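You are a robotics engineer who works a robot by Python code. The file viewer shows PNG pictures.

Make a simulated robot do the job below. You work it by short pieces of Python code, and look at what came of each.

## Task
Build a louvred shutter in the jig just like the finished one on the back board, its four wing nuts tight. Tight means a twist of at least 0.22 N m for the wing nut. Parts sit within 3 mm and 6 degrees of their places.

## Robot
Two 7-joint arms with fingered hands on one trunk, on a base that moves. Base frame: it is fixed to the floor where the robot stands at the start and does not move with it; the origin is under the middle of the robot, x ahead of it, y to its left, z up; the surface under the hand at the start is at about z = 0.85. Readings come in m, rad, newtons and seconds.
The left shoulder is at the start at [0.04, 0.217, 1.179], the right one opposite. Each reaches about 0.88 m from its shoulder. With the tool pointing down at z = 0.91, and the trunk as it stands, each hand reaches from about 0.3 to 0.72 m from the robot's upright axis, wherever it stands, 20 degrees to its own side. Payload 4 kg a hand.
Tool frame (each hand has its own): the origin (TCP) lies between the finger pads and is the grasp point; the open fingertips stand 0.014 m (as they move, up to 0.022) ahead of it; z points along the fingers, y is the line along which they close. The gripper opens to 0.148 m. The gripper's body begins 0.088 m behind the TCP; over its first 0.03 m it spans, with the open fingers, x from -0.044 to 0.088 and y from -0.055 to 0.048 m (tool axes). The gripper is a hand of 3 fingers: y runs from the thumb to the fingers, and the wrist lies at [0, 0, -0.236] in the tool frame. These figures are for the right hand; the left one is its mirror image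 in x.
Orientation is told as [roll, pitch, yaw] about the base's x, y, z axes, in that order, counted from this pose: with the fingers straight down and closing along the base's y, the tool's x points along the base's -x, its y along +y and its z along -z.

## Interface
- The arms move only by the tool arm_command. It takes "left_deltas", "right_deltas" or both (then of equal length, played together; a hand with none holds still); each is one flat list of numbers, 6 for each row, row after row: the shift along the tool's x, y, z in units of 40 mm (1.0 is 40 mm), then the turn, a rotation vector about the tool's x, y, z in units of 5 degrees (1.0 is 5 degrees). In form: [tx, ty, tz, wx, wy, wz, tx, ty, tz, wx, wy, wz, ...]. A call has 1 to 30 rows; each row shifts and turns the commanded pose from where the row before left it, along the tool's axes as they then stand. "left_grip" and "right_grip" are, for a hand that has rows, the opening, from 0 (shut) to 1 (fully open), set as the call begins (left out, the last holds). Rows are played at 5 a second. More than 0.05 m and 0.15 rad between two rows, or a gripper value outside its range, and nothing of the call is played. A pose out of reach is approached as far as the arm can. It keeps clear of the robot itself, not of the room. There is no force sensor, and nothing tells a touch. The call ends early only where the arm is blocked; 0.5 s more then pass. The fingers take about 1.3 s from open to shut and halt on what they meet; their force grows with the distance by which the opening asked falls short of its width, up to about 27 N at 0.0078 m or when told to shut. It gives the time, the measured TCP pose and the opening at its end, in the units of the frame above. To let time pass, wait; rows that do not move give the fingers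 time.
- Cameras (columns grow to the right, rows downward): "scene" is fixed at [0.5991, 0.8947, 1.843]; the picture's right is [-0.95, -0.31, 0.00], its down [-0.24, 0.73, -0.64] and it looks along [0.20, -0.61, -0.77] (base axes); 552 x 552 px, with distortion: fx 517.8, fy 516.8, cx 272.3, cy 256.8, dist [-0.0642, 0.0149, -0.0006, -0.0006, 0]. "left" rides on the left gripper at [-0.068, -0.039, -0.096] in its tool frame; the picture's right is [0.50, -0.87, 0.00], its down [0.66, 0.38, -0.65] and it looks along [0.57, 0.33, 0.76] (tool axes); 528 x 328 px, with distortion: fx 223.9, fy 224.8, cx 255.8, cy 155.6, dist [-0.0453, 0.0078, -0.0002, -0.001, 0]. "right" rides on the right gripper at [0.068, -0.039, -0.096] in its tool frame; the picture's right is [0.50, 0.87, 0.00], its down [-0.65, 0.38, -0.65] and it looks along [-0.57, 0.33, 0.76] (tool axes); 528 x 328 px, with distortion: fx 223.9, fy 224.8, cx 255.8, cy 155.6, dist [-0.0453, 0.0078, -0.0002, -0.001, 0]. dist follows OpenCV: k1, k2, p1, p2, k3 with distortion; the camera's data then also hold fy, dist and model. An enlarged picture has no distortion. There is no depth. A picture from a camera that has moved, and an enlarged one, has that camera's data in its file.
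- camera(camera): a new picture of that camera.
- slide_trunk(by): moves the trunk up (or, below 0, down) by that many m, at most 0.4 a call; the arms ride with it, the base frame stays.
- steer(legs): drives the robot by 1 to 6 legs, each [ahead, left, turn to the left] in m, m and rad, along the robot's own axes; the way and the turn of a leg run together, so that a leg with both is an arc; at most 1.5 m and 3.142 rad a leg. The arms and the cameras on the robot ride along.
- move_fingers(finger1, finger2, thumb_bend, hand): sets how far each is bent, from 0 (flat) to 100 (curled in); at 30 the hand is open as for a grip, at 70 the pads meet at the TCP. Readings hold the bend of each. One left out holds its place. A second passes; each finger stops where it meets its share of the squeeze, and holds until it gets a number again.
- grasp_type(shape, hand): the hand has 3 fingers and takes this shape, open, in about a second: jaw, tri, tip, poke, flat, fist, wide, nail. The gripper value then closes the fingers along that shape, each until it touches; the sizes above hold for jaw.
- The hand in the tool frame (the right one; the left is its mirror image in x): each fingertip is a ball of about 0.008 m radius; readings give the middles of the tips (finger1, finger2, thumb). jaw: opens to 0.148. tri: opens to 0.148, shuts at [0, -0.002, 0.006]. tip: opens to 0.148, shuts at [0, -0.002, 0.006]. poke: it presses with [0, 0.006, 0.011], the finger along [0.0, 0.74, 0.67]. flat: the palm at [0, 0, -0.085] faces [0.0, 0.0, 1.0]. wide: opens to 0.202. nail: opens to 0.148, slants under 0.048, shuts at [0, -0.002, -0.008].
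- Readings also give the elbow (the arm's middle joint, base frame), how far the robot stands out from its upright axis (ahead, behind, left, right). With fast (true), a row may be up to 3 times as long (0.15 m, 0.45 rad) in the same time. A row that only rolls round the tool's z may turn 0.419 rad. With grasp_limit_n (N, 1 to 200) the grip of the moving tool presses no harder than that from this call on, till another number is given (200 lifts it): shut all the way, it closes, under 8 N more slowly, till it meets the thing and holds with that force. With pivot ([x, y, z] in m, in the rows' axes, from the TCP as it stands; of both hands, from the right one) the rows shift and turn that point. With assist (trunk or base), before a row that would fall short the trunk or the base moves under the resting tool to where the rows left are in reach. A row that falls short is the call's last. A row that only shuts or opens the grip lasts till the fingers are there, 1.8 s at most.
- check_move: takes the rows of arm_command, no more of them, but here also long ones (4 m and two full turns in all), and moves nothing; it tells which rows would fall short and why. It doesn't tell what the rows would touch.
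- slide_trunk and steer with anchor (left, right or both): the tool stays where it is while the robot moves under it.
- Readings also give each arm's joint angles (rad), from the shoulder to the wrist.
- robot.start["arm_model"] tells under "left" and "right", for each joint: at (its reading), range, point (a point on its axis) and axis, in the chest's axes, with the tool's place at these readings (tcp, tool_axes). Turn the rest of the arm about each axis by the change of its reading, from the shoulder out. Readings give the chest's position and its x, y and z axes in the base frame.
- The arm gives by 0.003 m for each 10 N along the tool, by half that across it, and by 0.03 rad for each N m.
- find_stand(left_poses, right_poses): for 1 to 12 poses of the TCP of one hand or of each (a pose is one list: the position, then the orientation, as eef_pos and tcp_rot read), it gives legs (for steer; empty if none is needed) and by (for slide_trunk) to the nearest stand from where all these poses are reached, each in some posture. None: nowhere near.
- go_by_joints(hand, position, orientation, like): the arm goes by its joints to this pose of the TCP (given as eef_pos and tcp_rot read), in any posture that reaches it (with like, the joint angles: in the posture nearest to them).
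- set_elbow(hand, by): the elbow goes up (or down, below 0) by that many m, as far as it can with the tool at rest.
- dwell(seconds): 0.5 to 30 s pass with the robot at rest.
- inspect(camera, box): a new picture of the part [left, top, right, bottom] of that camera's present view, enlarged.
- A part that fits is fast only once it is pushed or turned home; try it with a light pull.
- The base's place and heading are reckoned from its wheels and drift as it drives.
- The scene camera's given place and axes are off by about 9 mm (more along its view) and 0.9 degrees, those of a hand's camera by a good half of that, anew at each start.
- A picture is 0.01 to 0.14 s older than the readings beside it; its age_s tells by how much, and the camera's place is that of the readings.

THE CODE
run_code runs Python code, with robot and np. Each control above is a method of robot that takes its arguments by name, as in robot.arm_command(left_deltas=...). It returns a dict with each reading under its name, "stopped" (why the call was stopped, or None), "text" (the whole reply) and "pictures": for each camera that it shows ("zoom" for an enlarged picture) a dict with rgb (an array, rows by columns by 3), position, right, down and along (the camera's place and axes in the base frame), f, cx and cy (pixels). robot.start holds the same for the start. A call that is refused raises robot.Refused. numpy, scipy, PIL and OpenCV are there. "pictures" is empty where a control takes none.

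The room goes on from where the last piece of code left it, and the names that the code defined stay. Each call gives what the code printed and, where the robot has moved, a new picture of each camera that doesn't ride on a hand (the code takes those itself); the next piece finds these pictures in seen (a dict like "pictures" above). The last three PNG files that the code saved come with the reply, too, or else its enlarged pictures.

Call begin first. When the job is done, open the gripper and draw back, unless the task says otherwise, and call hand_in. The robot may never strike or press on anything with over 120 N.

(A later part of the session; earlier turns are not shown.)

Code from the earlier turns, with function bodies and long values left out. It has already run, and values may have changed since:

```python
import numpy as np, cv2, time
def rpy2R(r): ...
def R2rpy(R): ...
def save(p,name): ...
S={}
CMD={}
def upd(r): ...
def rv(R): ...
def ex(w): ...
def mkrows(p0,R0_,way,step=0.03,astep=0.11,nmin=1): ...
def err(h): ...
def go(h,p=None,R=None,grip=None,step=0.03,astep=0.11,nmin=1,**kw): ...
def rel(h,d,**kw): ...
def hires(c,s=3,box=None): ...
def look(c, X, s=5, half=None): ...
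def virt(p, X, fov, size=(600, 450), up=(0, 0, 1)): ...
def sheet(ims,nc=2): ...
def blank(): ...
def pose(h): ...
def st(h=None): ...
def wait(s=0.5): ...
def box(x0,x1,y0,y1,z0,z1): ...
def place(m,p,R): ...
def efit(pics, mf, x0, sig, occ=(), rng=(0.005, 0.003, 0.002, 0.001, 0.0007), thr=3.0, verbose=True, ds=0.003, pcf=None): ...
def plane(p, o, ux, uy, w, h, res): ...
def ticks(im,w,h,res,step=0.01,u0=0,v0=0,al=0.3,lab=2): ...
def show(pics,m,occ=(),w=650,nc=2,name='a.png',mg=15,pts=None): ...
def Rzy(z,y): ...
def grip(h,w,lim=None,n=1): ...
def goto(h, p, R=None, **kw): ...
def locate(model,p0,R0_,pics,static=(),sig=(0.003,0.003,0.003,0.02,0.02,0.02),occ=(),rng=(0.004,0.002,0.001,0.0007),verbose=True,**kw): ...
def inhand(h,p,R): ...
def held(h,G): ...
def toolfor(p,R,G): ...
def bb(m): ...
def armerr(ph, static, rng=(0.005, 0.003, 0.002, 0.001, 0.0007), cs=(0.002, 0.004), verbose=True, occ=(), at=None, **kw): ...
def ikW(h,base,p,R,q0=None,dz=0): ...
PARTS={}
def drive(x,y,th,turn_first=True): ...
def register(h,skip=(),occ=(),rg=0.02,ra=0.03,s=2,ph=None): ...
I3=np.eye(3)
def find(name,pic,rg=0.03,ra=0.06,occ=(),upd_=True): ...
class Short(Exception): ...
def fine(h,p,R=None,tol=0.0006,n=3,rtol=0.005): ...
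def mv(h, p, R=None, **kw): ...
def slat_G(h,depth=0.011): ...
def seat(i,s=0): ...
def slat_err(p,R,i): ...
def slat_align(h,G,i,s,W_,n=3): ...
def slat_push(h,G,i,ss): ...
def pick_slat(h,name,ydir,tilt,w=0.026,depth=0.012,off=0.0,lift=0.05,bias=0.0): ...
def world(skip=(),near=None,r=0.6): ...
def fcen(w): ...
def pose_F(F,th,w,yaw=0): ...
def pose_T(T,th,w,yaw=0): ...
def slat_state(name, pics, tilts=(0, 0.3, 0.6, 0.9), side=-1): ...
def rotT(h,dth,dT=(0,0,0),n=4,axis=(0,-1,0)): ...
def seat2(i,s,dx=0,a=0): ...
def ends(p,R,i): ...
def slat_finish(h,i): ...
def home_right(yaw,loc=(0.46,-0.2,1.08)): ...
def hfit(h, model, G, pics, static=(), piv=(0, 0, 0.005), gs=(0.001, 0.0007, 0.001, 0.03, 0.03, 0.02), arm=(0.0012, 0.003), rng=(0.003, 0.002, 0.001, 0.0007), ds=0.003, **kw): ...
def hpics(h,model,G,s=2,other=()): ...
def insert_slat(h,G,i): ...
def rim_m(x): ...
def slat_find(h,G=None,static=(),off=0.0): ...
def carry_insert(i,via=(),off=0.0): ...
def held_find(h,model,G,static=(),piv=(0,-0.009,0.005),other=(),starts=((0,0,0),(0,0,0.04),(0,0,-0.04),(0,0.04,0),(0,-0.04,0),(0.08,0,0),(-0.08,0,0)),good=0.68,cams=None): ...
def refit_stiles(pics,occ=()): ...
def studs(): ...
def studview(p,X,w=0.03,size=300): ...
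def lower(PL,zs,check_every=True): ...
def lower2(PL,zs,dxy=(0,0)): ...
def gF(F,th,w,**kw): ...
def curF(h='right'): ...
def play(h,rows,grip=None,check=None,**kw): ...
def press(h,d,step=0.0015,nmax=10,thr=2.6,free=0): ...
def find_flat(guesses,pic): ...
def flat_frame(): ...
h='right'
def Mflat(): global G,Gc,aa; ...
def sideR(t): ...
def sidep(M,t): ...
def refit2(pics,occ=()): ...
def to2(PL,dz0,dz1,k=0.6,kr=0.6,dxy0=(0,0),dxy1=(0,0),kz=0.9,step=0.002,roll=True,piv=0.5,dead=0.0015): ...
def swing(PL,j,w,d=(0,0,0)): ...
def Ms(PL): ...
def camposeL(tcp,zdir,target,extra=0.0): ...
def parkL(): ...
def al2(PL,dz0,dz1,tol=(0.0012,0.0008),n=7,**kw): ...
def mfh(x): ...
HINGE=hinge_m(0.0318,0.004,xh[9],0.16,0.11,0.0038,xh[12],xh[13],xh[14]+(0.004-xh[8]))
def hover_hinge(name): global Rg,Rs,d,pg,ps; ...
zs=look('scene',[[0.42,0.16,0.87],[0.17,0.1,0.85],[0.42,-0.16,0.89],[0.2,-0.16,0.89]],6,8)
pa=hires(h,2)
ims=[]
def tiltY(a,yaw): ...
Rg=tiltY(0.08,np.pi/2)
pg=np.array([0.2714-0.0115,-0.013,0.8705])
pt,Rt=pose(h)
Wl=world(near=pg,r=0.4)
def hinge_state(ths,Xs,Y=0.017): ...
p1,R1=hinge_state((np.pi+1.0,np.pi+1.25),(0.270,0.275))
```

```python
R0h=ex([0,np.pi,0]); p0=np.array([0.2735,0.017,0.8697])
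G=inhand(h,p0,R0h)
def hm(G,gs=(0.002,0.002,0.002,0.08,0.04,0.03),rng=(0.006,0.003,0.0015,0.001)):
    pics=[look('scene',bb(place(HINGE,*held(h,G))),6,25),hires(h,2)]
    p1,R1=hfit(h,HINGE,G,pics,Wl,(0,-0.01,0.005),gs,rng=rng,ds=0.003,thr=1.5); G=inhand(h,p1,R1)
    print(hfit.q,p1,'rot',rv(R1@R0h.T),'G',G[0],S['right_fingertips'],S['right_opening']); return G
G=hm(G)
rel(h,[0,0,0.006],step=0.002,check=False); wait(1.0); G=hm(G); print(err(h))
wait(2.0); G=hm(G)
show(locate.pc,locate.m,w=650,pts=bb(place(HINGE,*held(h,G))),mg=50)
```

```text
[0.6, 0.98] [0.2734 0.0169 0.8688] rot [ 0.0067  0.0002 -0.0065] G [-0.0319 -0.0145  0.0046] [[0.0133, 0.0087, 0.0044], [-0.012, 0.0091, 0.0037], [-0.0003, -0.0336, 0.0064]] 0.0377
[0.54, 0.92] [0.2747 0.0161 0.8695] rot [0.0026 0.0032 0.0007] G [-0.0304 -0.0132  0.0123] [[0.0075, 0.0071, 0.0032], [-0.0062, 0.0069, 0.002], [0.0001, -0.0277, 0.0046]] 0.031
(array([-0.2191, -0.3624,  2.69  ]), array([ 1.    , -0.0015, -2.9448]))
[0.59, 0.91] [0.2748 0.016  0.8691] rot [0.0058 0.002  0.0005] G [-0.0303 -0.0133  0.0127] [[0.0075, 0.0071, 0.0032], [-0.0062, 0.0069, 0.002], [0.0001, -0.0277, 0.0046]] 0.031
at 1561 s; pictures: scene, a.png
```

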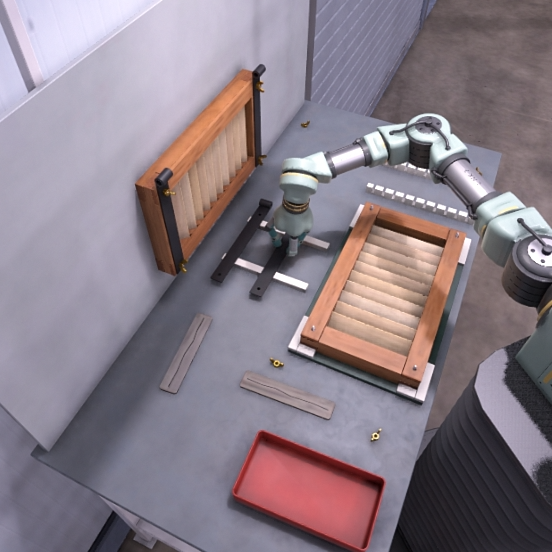

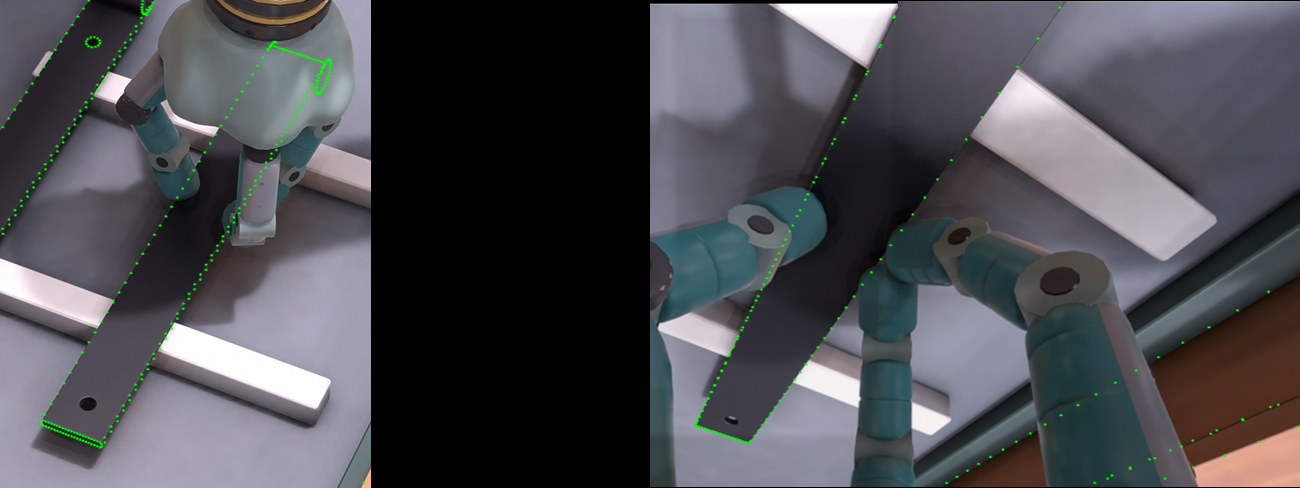

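```python
pH,RH=held(h,G)
grip(h,0.05); rel(h,[0,0,0.04],step=0.01)
upd(robot.grasp_type(shape='nail',hand='right')); grip(h,0.053); wait(); print(S['right_opening'],S['right_fingertips'])
Rg=rpy2R([0,0,np.pi/2]); r=0.053/2+0.008
pg=np.array([pH[0]-r/4+0.0005,pH[1]-0.036,0.8657+0.002])
goto(h,pg+[0,0,0.025],Rg,step=0.01); wait(); ph=hires(h,2); d,w=armerr(ph,Wl+[place(HINGE,pH,RH)],thr=1.5)
pq=pg-d*[1,1,0.7]; mv(h,pq,step=0.004); fine(h,pq,n=1,tol=0.001); st(h); print(pq)
G=inhand(h,pH-d*[1,1,0.7],RH); print(G[0])
grip(h,0,lim=8); wait(1.5); G=hm(G)
show(locate.pc,locate.m,w=650,pts=bb(place(HINGE,*held(h,G))),mg=50)
```

```text
0.0527 [[0.0296, 0.0167, -0.0052], [-0.0304, 0.0166, -0.0052], [-0.0001, -0.034, -0.0049]]
armerr mm [0.6 1.4 1.3] mrad [ 0.7 -0.4  1.4] sd [0.1 0.2 0.2 0.5 0.4 0.5] [(890, 368)]
right [ 0.2655 -0.0213  0.8683] [ 0.004 -0.002  1.573] open 0.0527 err [-2.2  0.2  0.5] [2. 4. 2.] q [ 1.34  1.65 -1.61  1.47 -1.98  1.56  0.19] elb [ 0.03 -0.16  1.18]
[ 0.2661 -0.0214  0.8668]
[-0.036  -0.0087  0.0002]
[0.65, 0.85] [0.2734 0.0155 0.8692] rot [ 0.0039 -0.     -0.0133] G [-0.0356 -0.0071  0.0004] [[0.0074, 0.0035, -0.0064], [-0.0063, 0.0035, -0.0069], [0.0002, -0.0077, -0.0068]] 0.0
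at 1576 s; pictures: scene, a.png
```

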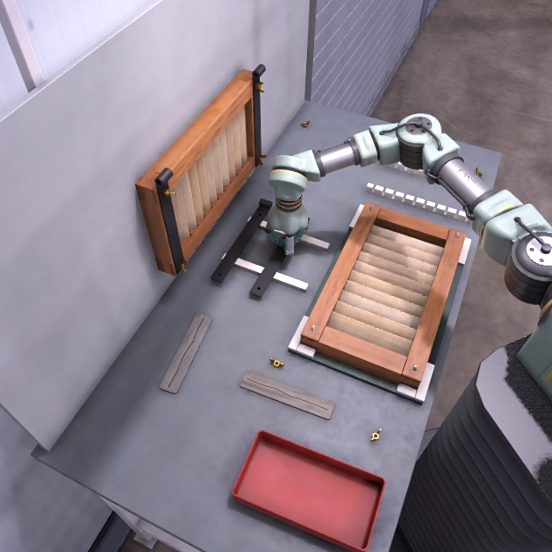

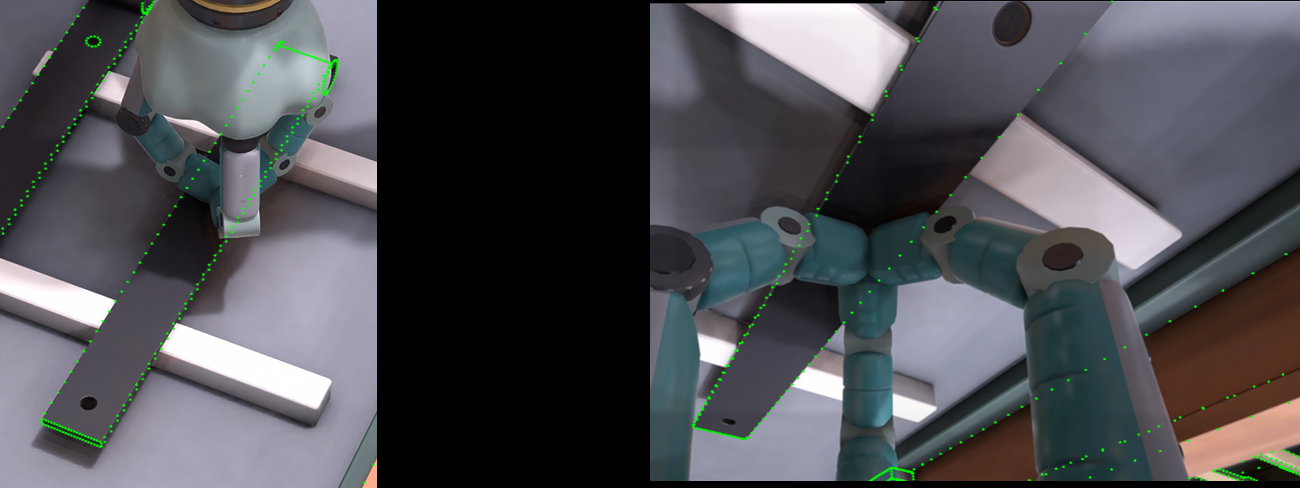

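```python
def nailtry(zup,lim=8,off=0.036):
    # zup: tool z of the plate's upper face
    global G,pH,RH
    pH,RH=held(h,G); 
    grip(h,0.053); wait()
    tgt=np.array([pH[0]-r/4+0.0005,pH[1]-off,0.8695+zup])-d*[1,1,0.7]
    mv(h,tgt,step=0.003,check=False); fine(h,tgt,n=2,tol=0.0008); print('tcp',pose(h)[0],tgt)
    G=inhand(h,pH,RH)
    grip(h,0,lim=lim); wait(1.5); G=hm(G)
nailtry(-0.005)
show(locate.pc,locate.m,w=650,pts=bb(place(HINGE,*held(h,G))),mg=50)
save(virt(look('scene',pose(h)[0],6,30),pose(h)[0],0.1,(700,600)),'b.png')
```

```text
tcp [ 0.2642 -0.0211  0.8642] [ 0.2647 -0.0218  0.8636]
[0.6, 0.9] [0.2755 0.0159 0.8691] rot [ 0.0042 -0.0035  0.0059] G [-0.0393 -0.0099 -0.0077] [[0.0181, 0.0114, -0.0085], [-0.0198, 0.0115, -0.0093], [-0.0006, -0.0312, -0.0072]] 0.0404
at 1583 s; pictures: scene, a.png, b.png
```

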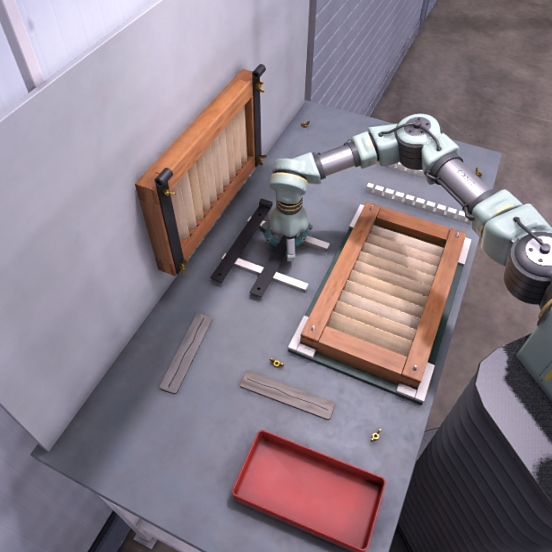

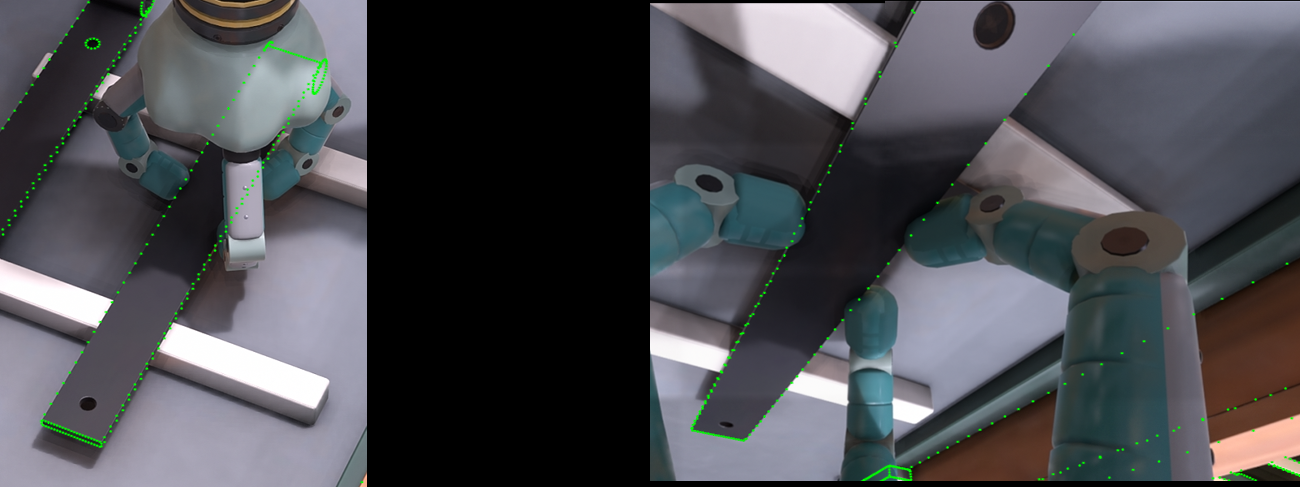

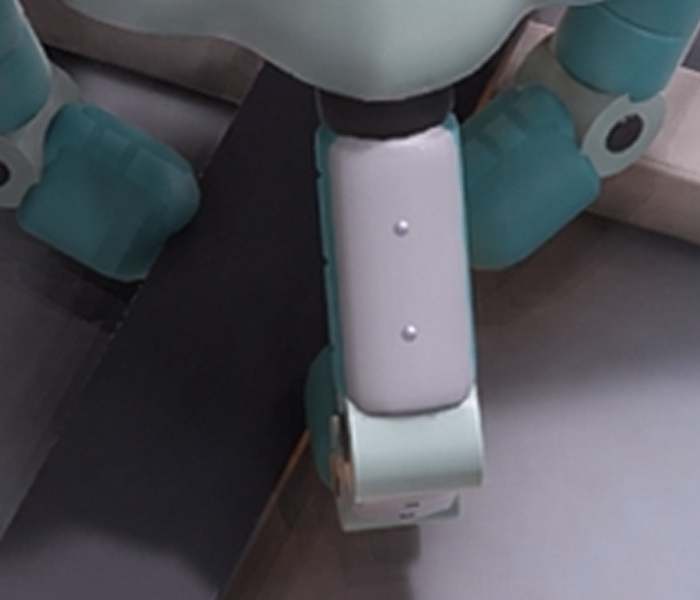

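```python
st(h)
rel(h,[0,0,0.006],step=0.002,check=False); wait(1.0); G=hm(G); print(err(h))
wait(2.0); G=hm(G)
show(locate.pc,locate.m,w=650,pts=bb(place(HINGE,*held(h,G))),mg=50)
```

```text
right [ 0.2656 -0.0233  0.8613] [ 0.002 -0.002  1.572] open 0.0404 err [-0.8 -0.  -0.7] [2. 2. 1.] q [ 1.33  1.65 -1.62  1.46 -1.96  1.52  0.2 ] elb [ 0.03 -0.16  1.17]
[0.61, 0.92] [0.2758 0.0156 0.8718] rot [ 0.0003 -0.0768  0.0109] G [-0.0382 -0.0098 -0.0053] [[0.0174, 0.0118, -0.0086], [-0.0188, 0.0122, -0.0088], [-0.0006, -0.0312, -0.0072]] 0.04
(array([-0.3257,  0.7185, -1.497 ]), array([-0.0011,  2.    ,  1.0552]))
[0.6, 0.93] [0.2758 0.0156 0.8717] rot [ 0.0004 -0.0785  0.0111] G [-0.0382 -0.0098 -0.0053] [[0.0174, 0.0118, -0.0086], [-0.0188, 0.0122, -0.0088], [-0.0006, -0.0312, -0.0072]] 0.04
at 1587 s; pictures: scene, a.png
```

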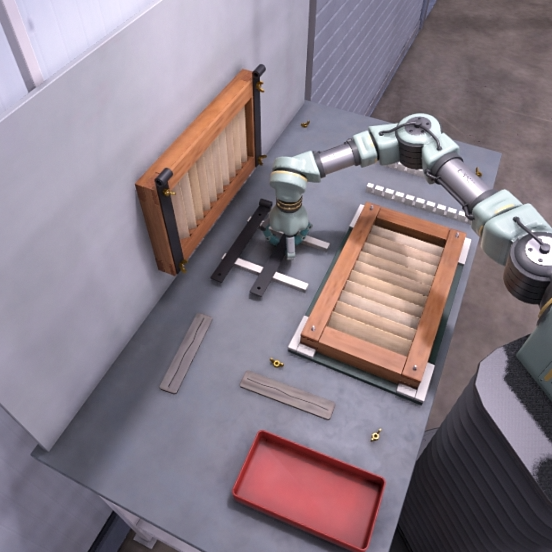

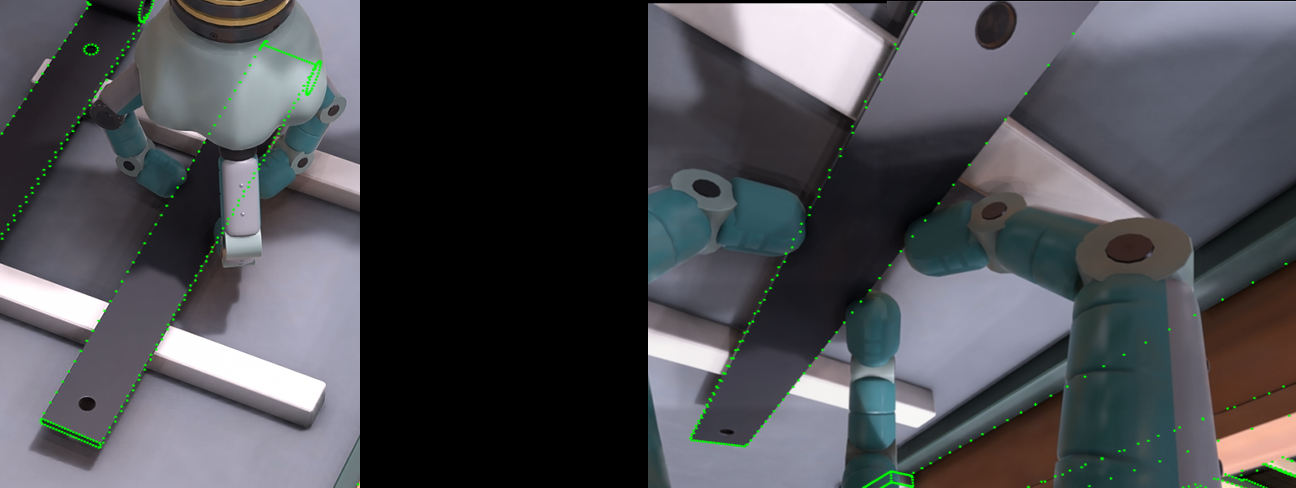

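```python
rel(h,[0,0,0.005],step=0.002,check=False); wait(1.0); G=hm(G); print(err(h))
show(locate.pc,locate.m,w=650,pts=bb(place(HINGE,*held(h,G))),mg=50)
```

```text
[0.66, 0.93] [0.2762 0.0158 0.876 ] rot [ 0.0024 -0.0721  0.012 ] G [-0.039  -0.0099 -0.0058] [[0.0174, 0.0118, -0.0086], [-0.0188, 0.0122, -0.0088], [-0.0006, -0.0312, -0.0072]] 0.04
(array([ 0.0339,  0.0471, -2.797 ]), array([-0.0011,  2.    ,  1.0552]))
at 1588 s; pictures: scene, a.png
```

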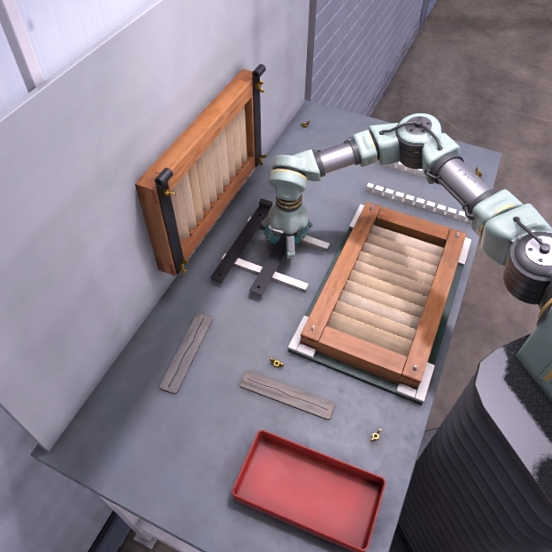

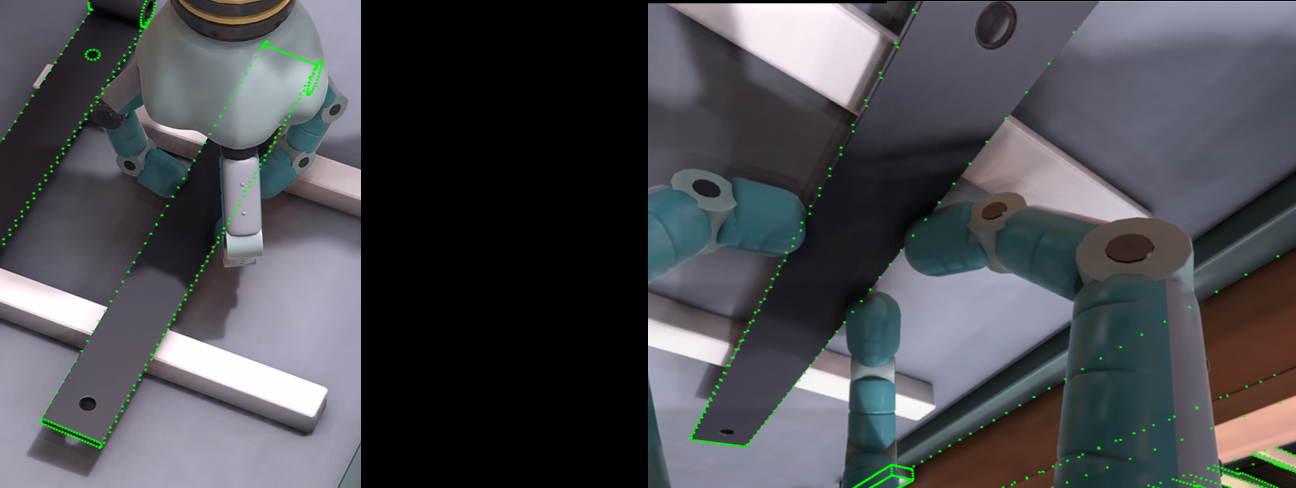

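```python
rel(h,[-0.008,0.015,0],step=0.004); pH,RH=held(h,G)
rel(h,[0,0,0.8697+0.0008-pH[2]],step=0.002,check=False); G=hm(G); pH,RH=held(h,G)
grip(h,0.052); wait(); rel(h,[0,0,0.045],step=0.01)
upd(robot.grasp_type(shape='jaw',hand='right')); grip(h,0.0615)
Rg=tiltY(0.14,np.pi/2); pg=np.array([pH[0]-0.0125,pH[1]-0.039,0.8685])
goto(h,pg+[0,0,0.02],Rg,step=0.01); mv(h,pg,step=0.004); st(h)
pt,Rt=pose(h); print(pt+np.array(S['right_fingertips'])@Rt.T)
grip(h,0,lim=9); wait(1.5); print(S['right_opening'],S['right_fingertips'],S['right_bend'])
p1,R1=hinge_state((np.pi+0.1,np.pi+0.6,np.pi+1.0,np.pi+1.25),(pt[0]+0.012,pt[0]+0.018),Y=pH[1])
```

```text
[0.65, 0.9] [0.2677 0.0298 0.8708] rot [-0.0006 -0.0779  0.0115] G [-0.0402 -0.0089 -0.0062] [[0.0174, 0.0118, -0.0086], [-0.0189, 0.0125, -0.0092], [-0.0006, -0.0312, -0.0072]] 0.04
right [ 0.2567 -0.0107  0.8682] [-0.143 -0.004  1.572] open 0.0609 err [ 0.6 -1.  -1.9] [ 5. -0.  3.] q [ 1.32  1.73 -1.6   1.7  -2.08  1.41  0.43] elb [ 0.01 -0.18  1.18]
[[ 0.239  -0.0439  0.8593]
 [ 0.2389  0.022   0.8605]
 [ 0.2963 -0.0105  0.8678]]
0.0256 [[0.0059, 0.0008, 0.004], [-0.0058, 0.0018, 0.0038], [0.0002, -0.0307, 0.0048]] [71.0, 71.0, 57.0]
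[(151, 99), (103, 98)] [0.2679 0.0296 0.8754] [-0.0028 -2.7625  0.0089] [[0.2524, 0.0027, 0.8797], [0.2819, 0.0026, 0.8679]]
at 1605 s; pictures: scene, a.png
```

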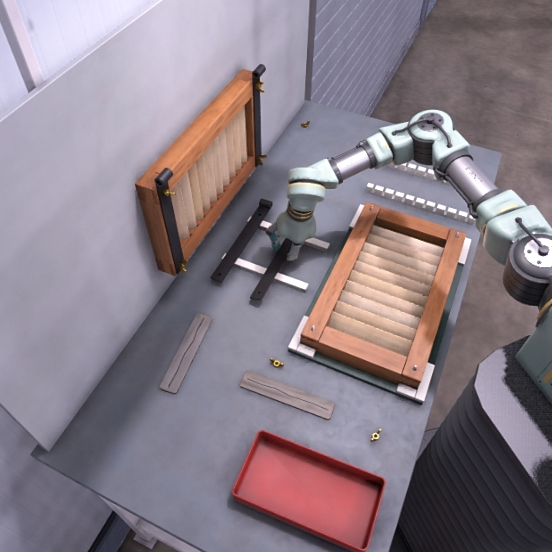

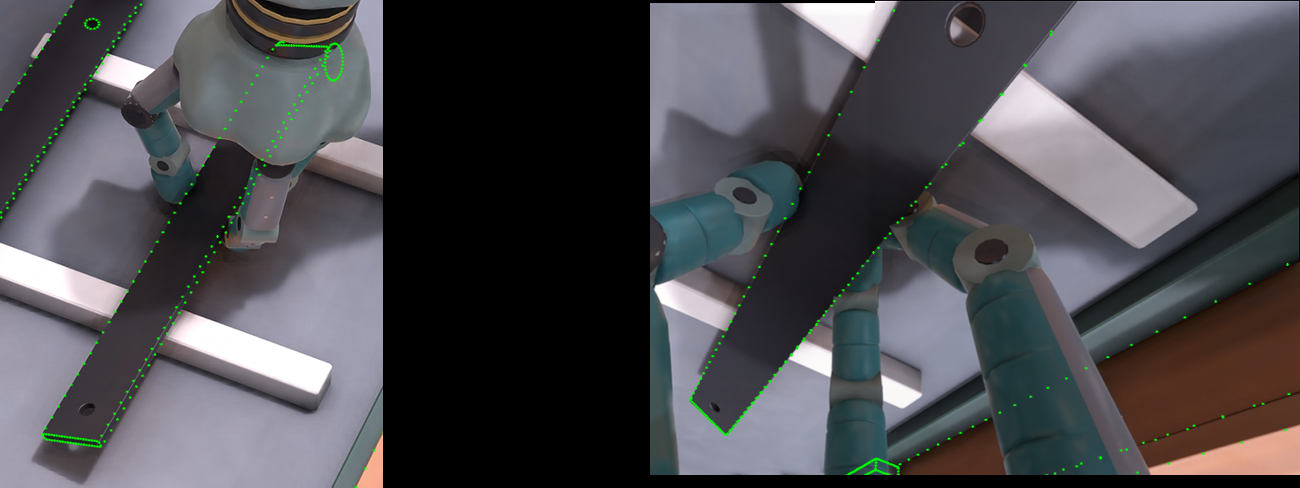

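```python
def rotabout(h,c,w,d=(0,0,0),n=4):
    pc,Rc=CMD[h];pm,_=pose(h);c=np.array(c,float)+(pc-pm);w=np.array(w,float);way=[]
    for i in range(1,n+1):
        Q=ex(w*i/n);way.append((c+Q@(pc-c)+np.array(d)*i/n,Q@Rc))
    return play(h,mkrows(pc,Rc,way,0.02,0.11))
rotabout(h,[0.283,0,0.867],[0,0.2,0],n=6); print(S['right_opening'],S['right_fingertips'])
grip(h,0,lim=12); wait(1.5); print(S['right_opening'],S['right_fingertips'],S['right_bend']); st(h)
pt,Rt=pose(h); print(pt+np.array(S['right_fingertips'])@Rt.T)
p1,R1=hinge_state((np.pi+0.6,np.pi+1.0,np.pi+1.3),(0.272,0.277,0.283),Y=0.0296)
```

```text
0.0257 [[0.0059, 0.0008, 0.004], [-0.0065, 0.0004, 0.0035], [0.0002, -0.0307, 0.0048]]
0.0119 [[0.0048, -0.0037, 0.0064], [-0.0043, -0.0035, 0.006], [-0.0001, -0.0195, 0.0025]] [72.0, 72.0, 61.0]
right [ 0.255  -0.0093  0.8754] [0.057 0.002 1.571] open 0.0119 err [-1.6  0.4 -0.1] [-0. -0.  1.] q [ 1.31  1.63 -1.53  1.48 -2.    1.67  0.16] elb [ 0.04 -0.15  1.17]
[[ 0.2584 -0.0141  0.8688]
 [ 0.2582 -0.005   0.8692]
 [ 0.2744 -0.0092  0.8718]]
[(161, 58), (112, 82)] [0.2717 0.0341 0.8847] [-0.0368 -2.1793 -0.0237] [[0.26, 0.0074, 0.8965], [0.2782, 0.0069, 0.8704]]
at 1609 s; pictures: scene, a.png
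```

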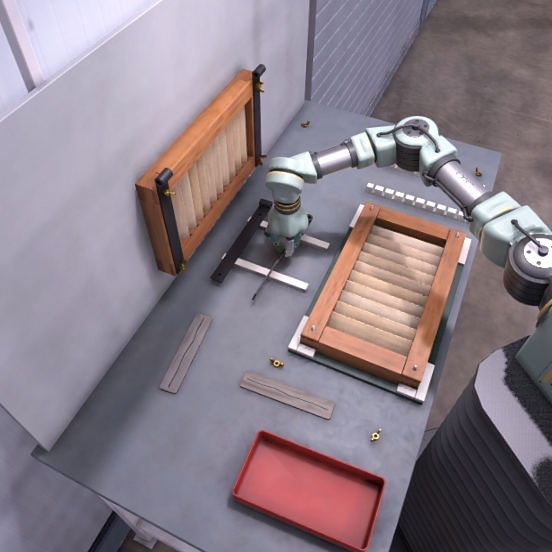

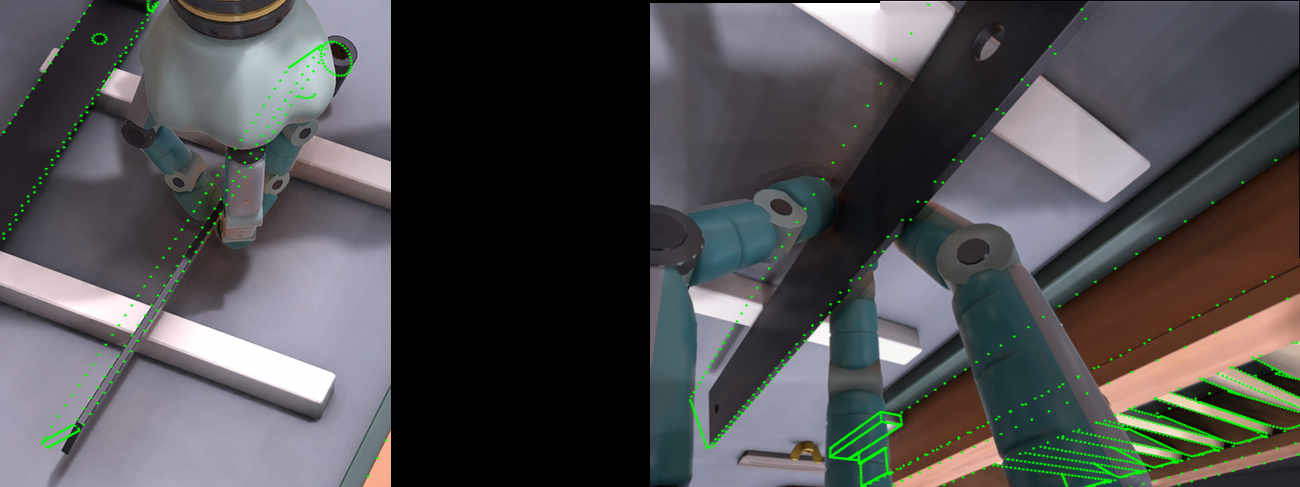

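```python
p1,R1=hinge_state((np.pi+1.25,np.pi+1.4),(0.264,0.268),Y=0.0296)
low=p1+R1@[-0.0159,-0.039,0.002]; print(low)
rotabout(h,low,[0,0.15,0],d=(0,0,np.clip(0.8665-low[2],-0.004,0)),n=5)
upd(robot.move_fingers(thumb_bend=40,hand='right')); wait(); print(S['right_fingertips'],S['right_bend']); st(h)
pt,Rt=pose(h); print(pt+np.array(S['right_fingertips'])@Rt.T)
p1,R1=hinge_state((np.pi+1.3,np.pi+1.5,np.pi+0.3,0.0),(0.264,0.268),Y=0.0296)
```

```text
[(222, 136), (108, 100)] [0.2654 0.0292 0.8786] [-0.0349 -1.9037 -0.011 ] [[0.2575, 0.0026, 0.8933], [0.2679, 0.002, 0.8632]]
[ 0.2676 -0.01    0.8633]
[[0.0046, -0.0058, 0.0059], [-0.0052, -0.0048, 0.0061], [0.0003, -0.0752, 0.004]] [72.0, 72.0, 39.0]
right [ 0.2587 -0.01    0.8766] [0.203 0.002 1.569] open 0.0547 err [ 0.1 -0.3 -0.6] [-0. -4. -1.] q [ 1.3   1.54 -1.51  1.28 -2.    1.87 -0.04] elb [ 0.06 -0.13  1.17]
[[ 0.2632 -0.0146  0.8697]
 [ 0.2622 -0.0048  0.8696]
 [ 0.3316 -0.0105  0.8575]]
[(171, 121), (111, 92)] [0.2741 0.0309 0.8815] [-0.0135 -1.5605 -0.0114] [[0.2719, 0.004, 0.8975], [0.2715, 0.004, 0.8657]]
at 1613 s; pictures: scene, a.png
```

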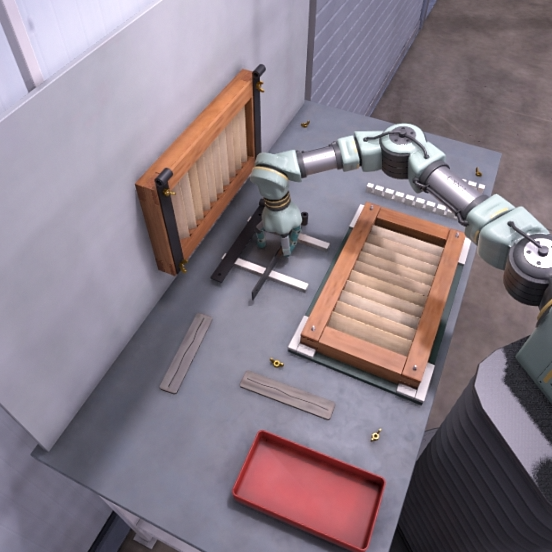

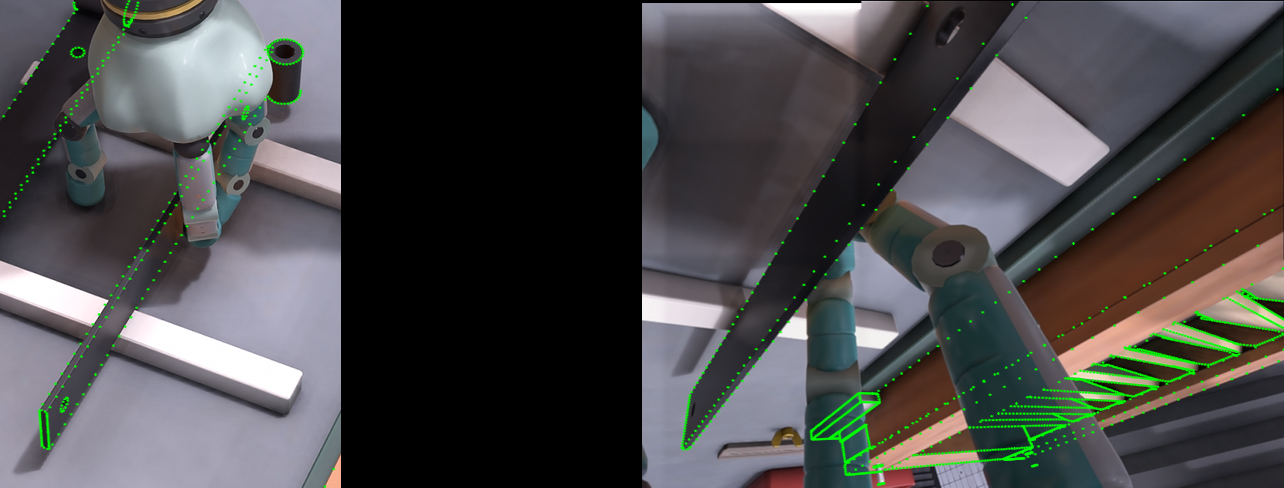

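```python
rel(h,[0,0,0.019],step=0.003,check=False); z1=look('scene',[0.28,0.03,0.88],6,50)
rel(h,[0.012,0,0],step=0.002,check=False); wait(); z2=look('scene',[0.28,0.03,0.88],6,50)
rel(h,[0,0,0.04],step=0.01); grip(h,0.1); go(h,[0.2,-0.12,0.99],[0,0,0.7],step=0.02); wait()
zs=look('scene',[[0.42,0.18,0.87],[0.17,0.1,0.85],[0.42,-0.16,0.89],[0.2,-0.16,0.89]],6,8); pa=hires(h,2)
PARTS['h1']=(HINGE,np.array([0.292,0.03,0.8657]),I3)
p1,R1=find('h1',zs,rg=0.016,ra=0.08)
Wl=world(skip=['h1'],near=p1,r=0.4)
p1,R1=locate(HINGE,p1,R1,[zs,pa],Wl,sig=(0.001,0.001,0.001,0.005,0.02,0.005),thr=1.5); PARTS['h1']=(HINGE,p1,R1)
show(locate.pc,locate.m,w=650,pts=bb(place(HINGE,p1,R1)),mg=50)
```

```text
loc [0.2894 0.0307 0.8657] rot [ 0.      0.     -0.0351] d [-0.6  0.7  0.   0.   0.   4.9] sd [0.1 0.2 0.  0.  0.  0.8] [(192, 164)] []
h1 score 8.77 7.46
loc [0.2893 0.0309 0.8659] rot [-0.0001  0.0065 -0.0349] d [-0.1  0.2  0.2 -0.   6.5  0.2] sd [0.2 0.3 0.4 2.  8.2 1. ] [(425, 341), (1470, 723)] [[0.2, 1.8, 0.8]]
at 1622 s; pictures: scene, a.png
```

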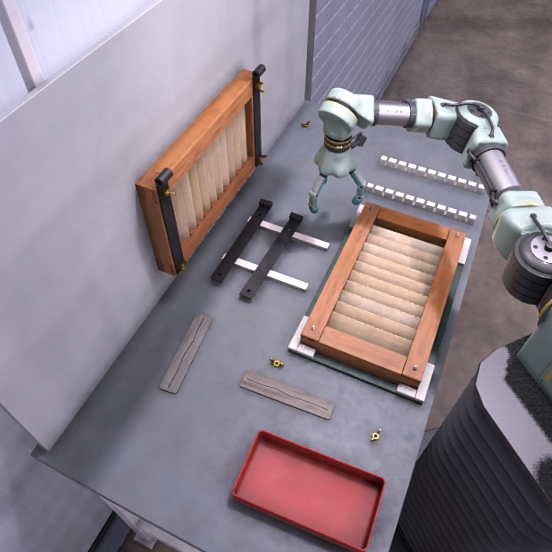

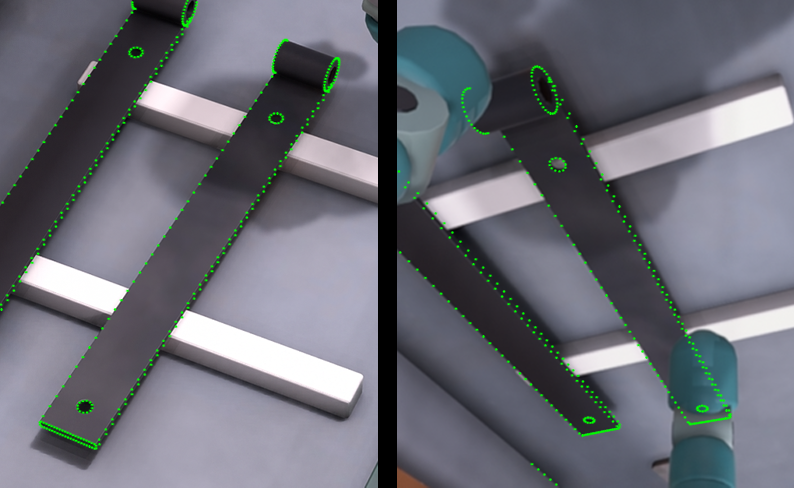

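```python
for base in [(-0.44,0.2,0.5),(-0.43,0.1,0.9),(-0.43,0.2,0.83)]:
    print(base)
    for p,yw in (((0.28,-0.01,0.862),1.57),((0.039,0.19,0.915),3.14),((0.369,-0.02,0.862),1.57),((0.039,-0.207,0.915),3.14)):
        print('  ',[np.round(x,2).tolist() for x in ikW('right',base,np.array(p),rpy2R([0,0,yw]))])
go(h,[0.17,0.05,1.03],[0,0,1.8],step=0.025)
drive(-0.44,0.2,0.52)
go(h,[0.15,-0.05,1.03],[0,0,np.pi/2],step=0.025); wait(); ph=register(h,rg=0.026); print(register.ok)
upd(robot.grasp_type(shape='nail',hand='right')); grip(h,0.053)
def pick_hinge(name,off=0.039,zup=-0.008,lim=8):
    global G,R0h,Wl,d
    _,ps,Rs=PARTS[name]; r=0.053/2+0.008
    n=-Rs[:,0]*[1,1,0]; Rg=Rzy([0,0,-1],n); pg=ps+Rs@[0,-off,0]+n*(r/4-0.0003); pg[2]=0.8697+zup
    goto(h,pg+[0,0,0.06],Rg,step=0.02); mv(h,pg+[0,0,0.022],step=0.008); wait(); st(h)
    ph=hires(h,2); d,w=armerr(ph,world(near=pg,r=0.4),thr=1.5); assert np.abs(d).max()<0.004
    pq=pg-d*[1,1,0.7]; mv(h,pq,step=0.004); fine(h,pq,n=2,tol=0.001); print('tcp-target',((pose(h)[0]-pq)*1e3).round(1))
    G=inhand(h,ps-d*[1,1,0.7],Rs); R0h=I3; del PARTS[name]; Wl=world(near=pg,r=0.4)
    grip(h,0,lim=lim); wait(1.5); G=hm(G)
    rel(h,[0,0,0.010],step=0.002,check=False); wait(1.0); G=hm(G)
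    show(locate.pc,locate.m,w=650,pts=bb(place(HINGE,*held(h,G))),mg=50)
pick_hinge('h1')
```

```text
(-0.44, 0.2, 0.5)
   [[1.47, 1.01, -1.71, 1.06, -1.99, 1.62, 0.06], 0.0, [0.03, -0.12, 1.16]]
   [[1.8, 0.87, -1.99, 2.11, -2.01, 1.53, -0.31], 0.0, [0.05, -0.08, 1.23]]
   [[1.45, 0.6, -2.16, 0.09, -1.37, 1.64, -0.54], 0.03, [0.06, 0.02, 1.13]]
   [[1.81, 1.92, -1.82, 1.96, -2.28, 1.93, -1.65], 0.0, [-0.21, -0.33, 1.15]]
(-0.43, 0.1, 0.9)
   [[1.69, 1.51, -1.98, 1.47, -1.98, 1.53, 0.4], 0.0, [0.08, -0.19, 1.17]]
   [[1.82, 1.15, -2.0, 2.27, -2.1, 1.62, -0.05], 0.0, [0.12, -0.07, 1.21]]
   [[1.57, 1.28, -1.96, 0.87, -1.76, 1.53, 0.01], 0.0, [0.12, -0.11, 1.17]]
   [[1.75, 2.44, -1.69, 2.24, -2.37, 2.05, -1.55], 0.0, [-0.19, -0.36, 1.13]]
(-0.43, 0.2, 0.83)
   [[1.83, 1.57, -2.11, 1.38, -1.97, 1.54, 0.18], 0.0, [0.05, -0.14, 1.17]]
   [[1.86, 1.37, -2.03, 2.39, -2.17, 1.7, -0.24], 0.0, [0.08, -0.08, 1.2]]
   [[1.61, 1.26, -2.12, 0.7, -1.59, 1.5, -0.23], 0.0, [0.1, -0.05, 1.17]]
   [[1.7, 2.45, -1.66, 2.0, -2.31, 1.97, -1.84], 0.0, [-0.23, -0.28, 1.14]]
drive None [-0.4389  0.1974  0.5309]
register: shift mm [-0.4  0.7] turn mrad 1.0 dz 0.1 tilt [-1.3 -1. ] score 12.93/10.50 [(2079, 1175)] base [-0.4396  0.1976  0.5318]
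True
right [ 0.2792 -0.0097  0.8829] [0.004 0.001 1.53 ] open 0.0514 err [-1.1 -1.6 -1.4] [-1.  7. -6.] q [ 1.14  1.05 -1.    1.14 -2.52  2.03 -0.09] elb [ 0.02 -0.13  1.11]
armerr mm [-0.1 -0.8 -1.1] mrad [-0.5  0.7 -0.4] sd [0.1 0.2 0.2 0.6 0.4 0.5] [(881, 430)]
tcp-target [-1.3  1.6  0.6]
[0.71, 0.91] [0.2915 0.0298 0.8657] rot [ 0.002  -0.0041 -0.053 ] G [-0.0355 -0.0117 -0.0028] [[0.0178, 0.0119, -0.0114], [-0.0148, 0.0104, -0.0108], [-0.0002, -0.0321, -0.0074]] 0.0391
[0.72, 0.83] [0.2917 0.0311 0.8741] rot [-0.0198 -0.0296 -0.0451] G [-0.0363 -0.0112 -0.0018] [[0.0177, 0.011, -0.01], [-0.0134, 0.0111, -0.01], [-0.0002, -0.0321, -0.0074]] 0.0382
at 1648 s; pictures: scene, a.png
```

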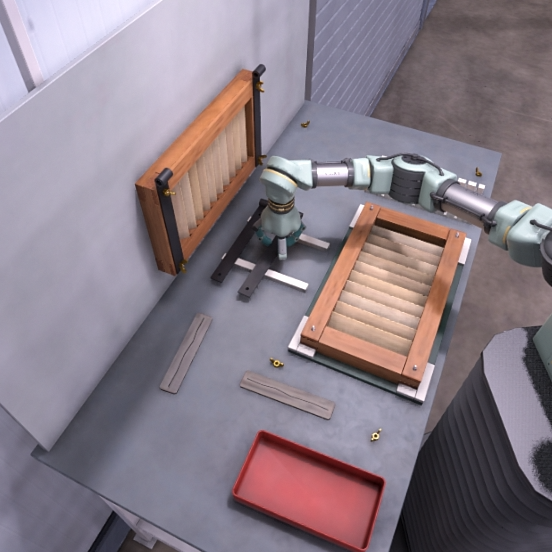

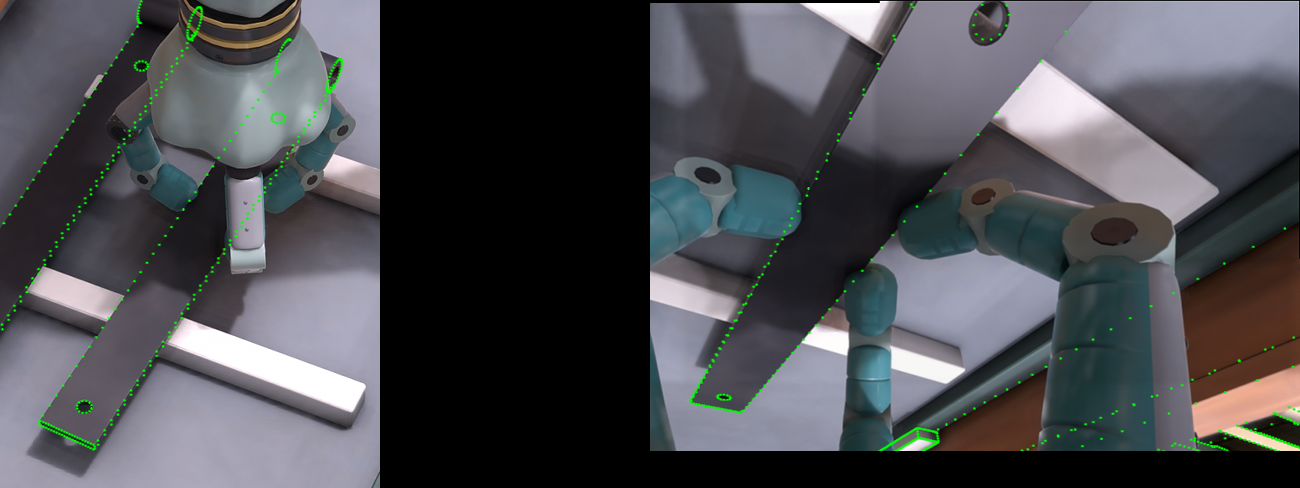

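```python
rel(h,[-0.03,0,0.004],step=0.01); rel(h,[0.02,0,0],step=0.01); rel(h,[-0.02,0,0.004],step=0.01); wait(2.0); G=hm(G)
ph=hires(h,4,[150,60,380,220]); save(ph,'b.png')
save(virt(look('scene',pose(h)[0],6,30),pose(h)[0],0.1,(700,600)),'a.png')
```

```text
[0.62, 0.84] [0.2623 0.029  0.8818] rot [-0.0213 -0.0238 -0.0461] G [-0.0368 -0.012  -0.0009] [[0.0177, 0.011, -0.01], [-0.0134, 0.0111, -0.01], [-0.0002, -0.0321, -0.0074]] 0.0382
at 1653 s; pictures: scene, b.png, a.png
```

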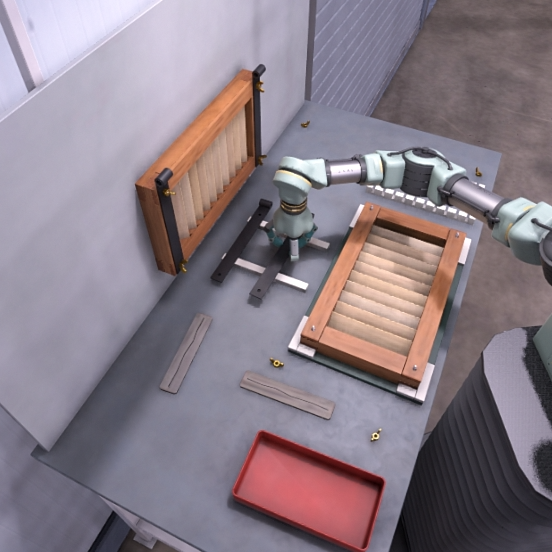

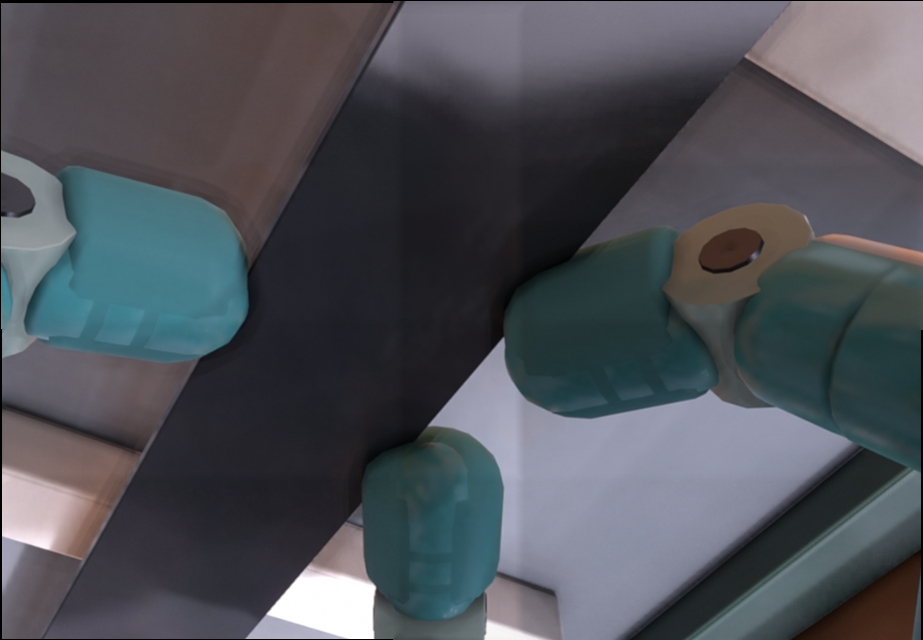

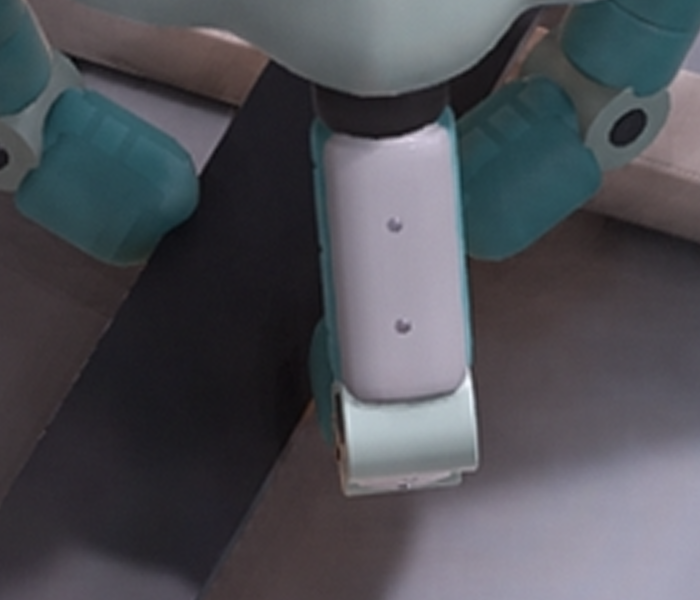

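```python
rel(h,[0,0,0.065],step=0.008)
W_=world(near=[0,0,0.85],r=0.27)
St=studs(); St['AL']=St['AL']+[0.0004,0,0]; St['AR']=St['AR']+[0.0005,0,0]
PL=Placer(h,HINGE,[[0,-0.11,0],[0,0.11,0]],[St['BL'],St['AL']],G,W_,piv=(0,-0.01,-0.004))
pt,Rt=toolfor(PL.p+[0,0,0.028],PL.R,G); print(pt,R2rpy(Rt))
go(h,pt,Rt,step=0.012,astep=0.06); wait(); st(h); print(S['right_fingertips'])
PL.G=held_find(h,HINGE,G,W_,piv=(0,-0.01,-0.004)); PL.Gc=hfit.Gcam; PL.a=hfit.x[6:12]; print(PL.txt()); PL.show()
```

```text
[0.0373 0.1867 0.9455] [ 0.023  -0.0212 -3.1233]
right [0.0372 0.1865 0.9462] [ 0.026 -0.023 -3.121] open 0.0003 err [-0.1 -0.2  0.7] [-3.  2.  2.] q [ 1.35  0.93 -1.25  2.14 -2.38  2.23 -0.67] elb [ 0.05 -0.08  1.13]
[[0.007, 0.0044, -0.0082], [-0.0047, 0.0028, -0.0071], [0.0006, -0.0068, -0.0084]]
held_find 0.26 [0.2, 0.43] p [0.0007 0.2058 0.9464] rot [-0.0186  0.0085  1.5931] G [-0.0361 -0.02    0.0001] arm [ 2.3 -1.1  0.   4.2  3.4 -1.5]
holes mm [[0.3, 10.0, 28.2], [0.4, 5.4, 26.8]] roll 17
at 1663 s; pictures: scene, a.png
```

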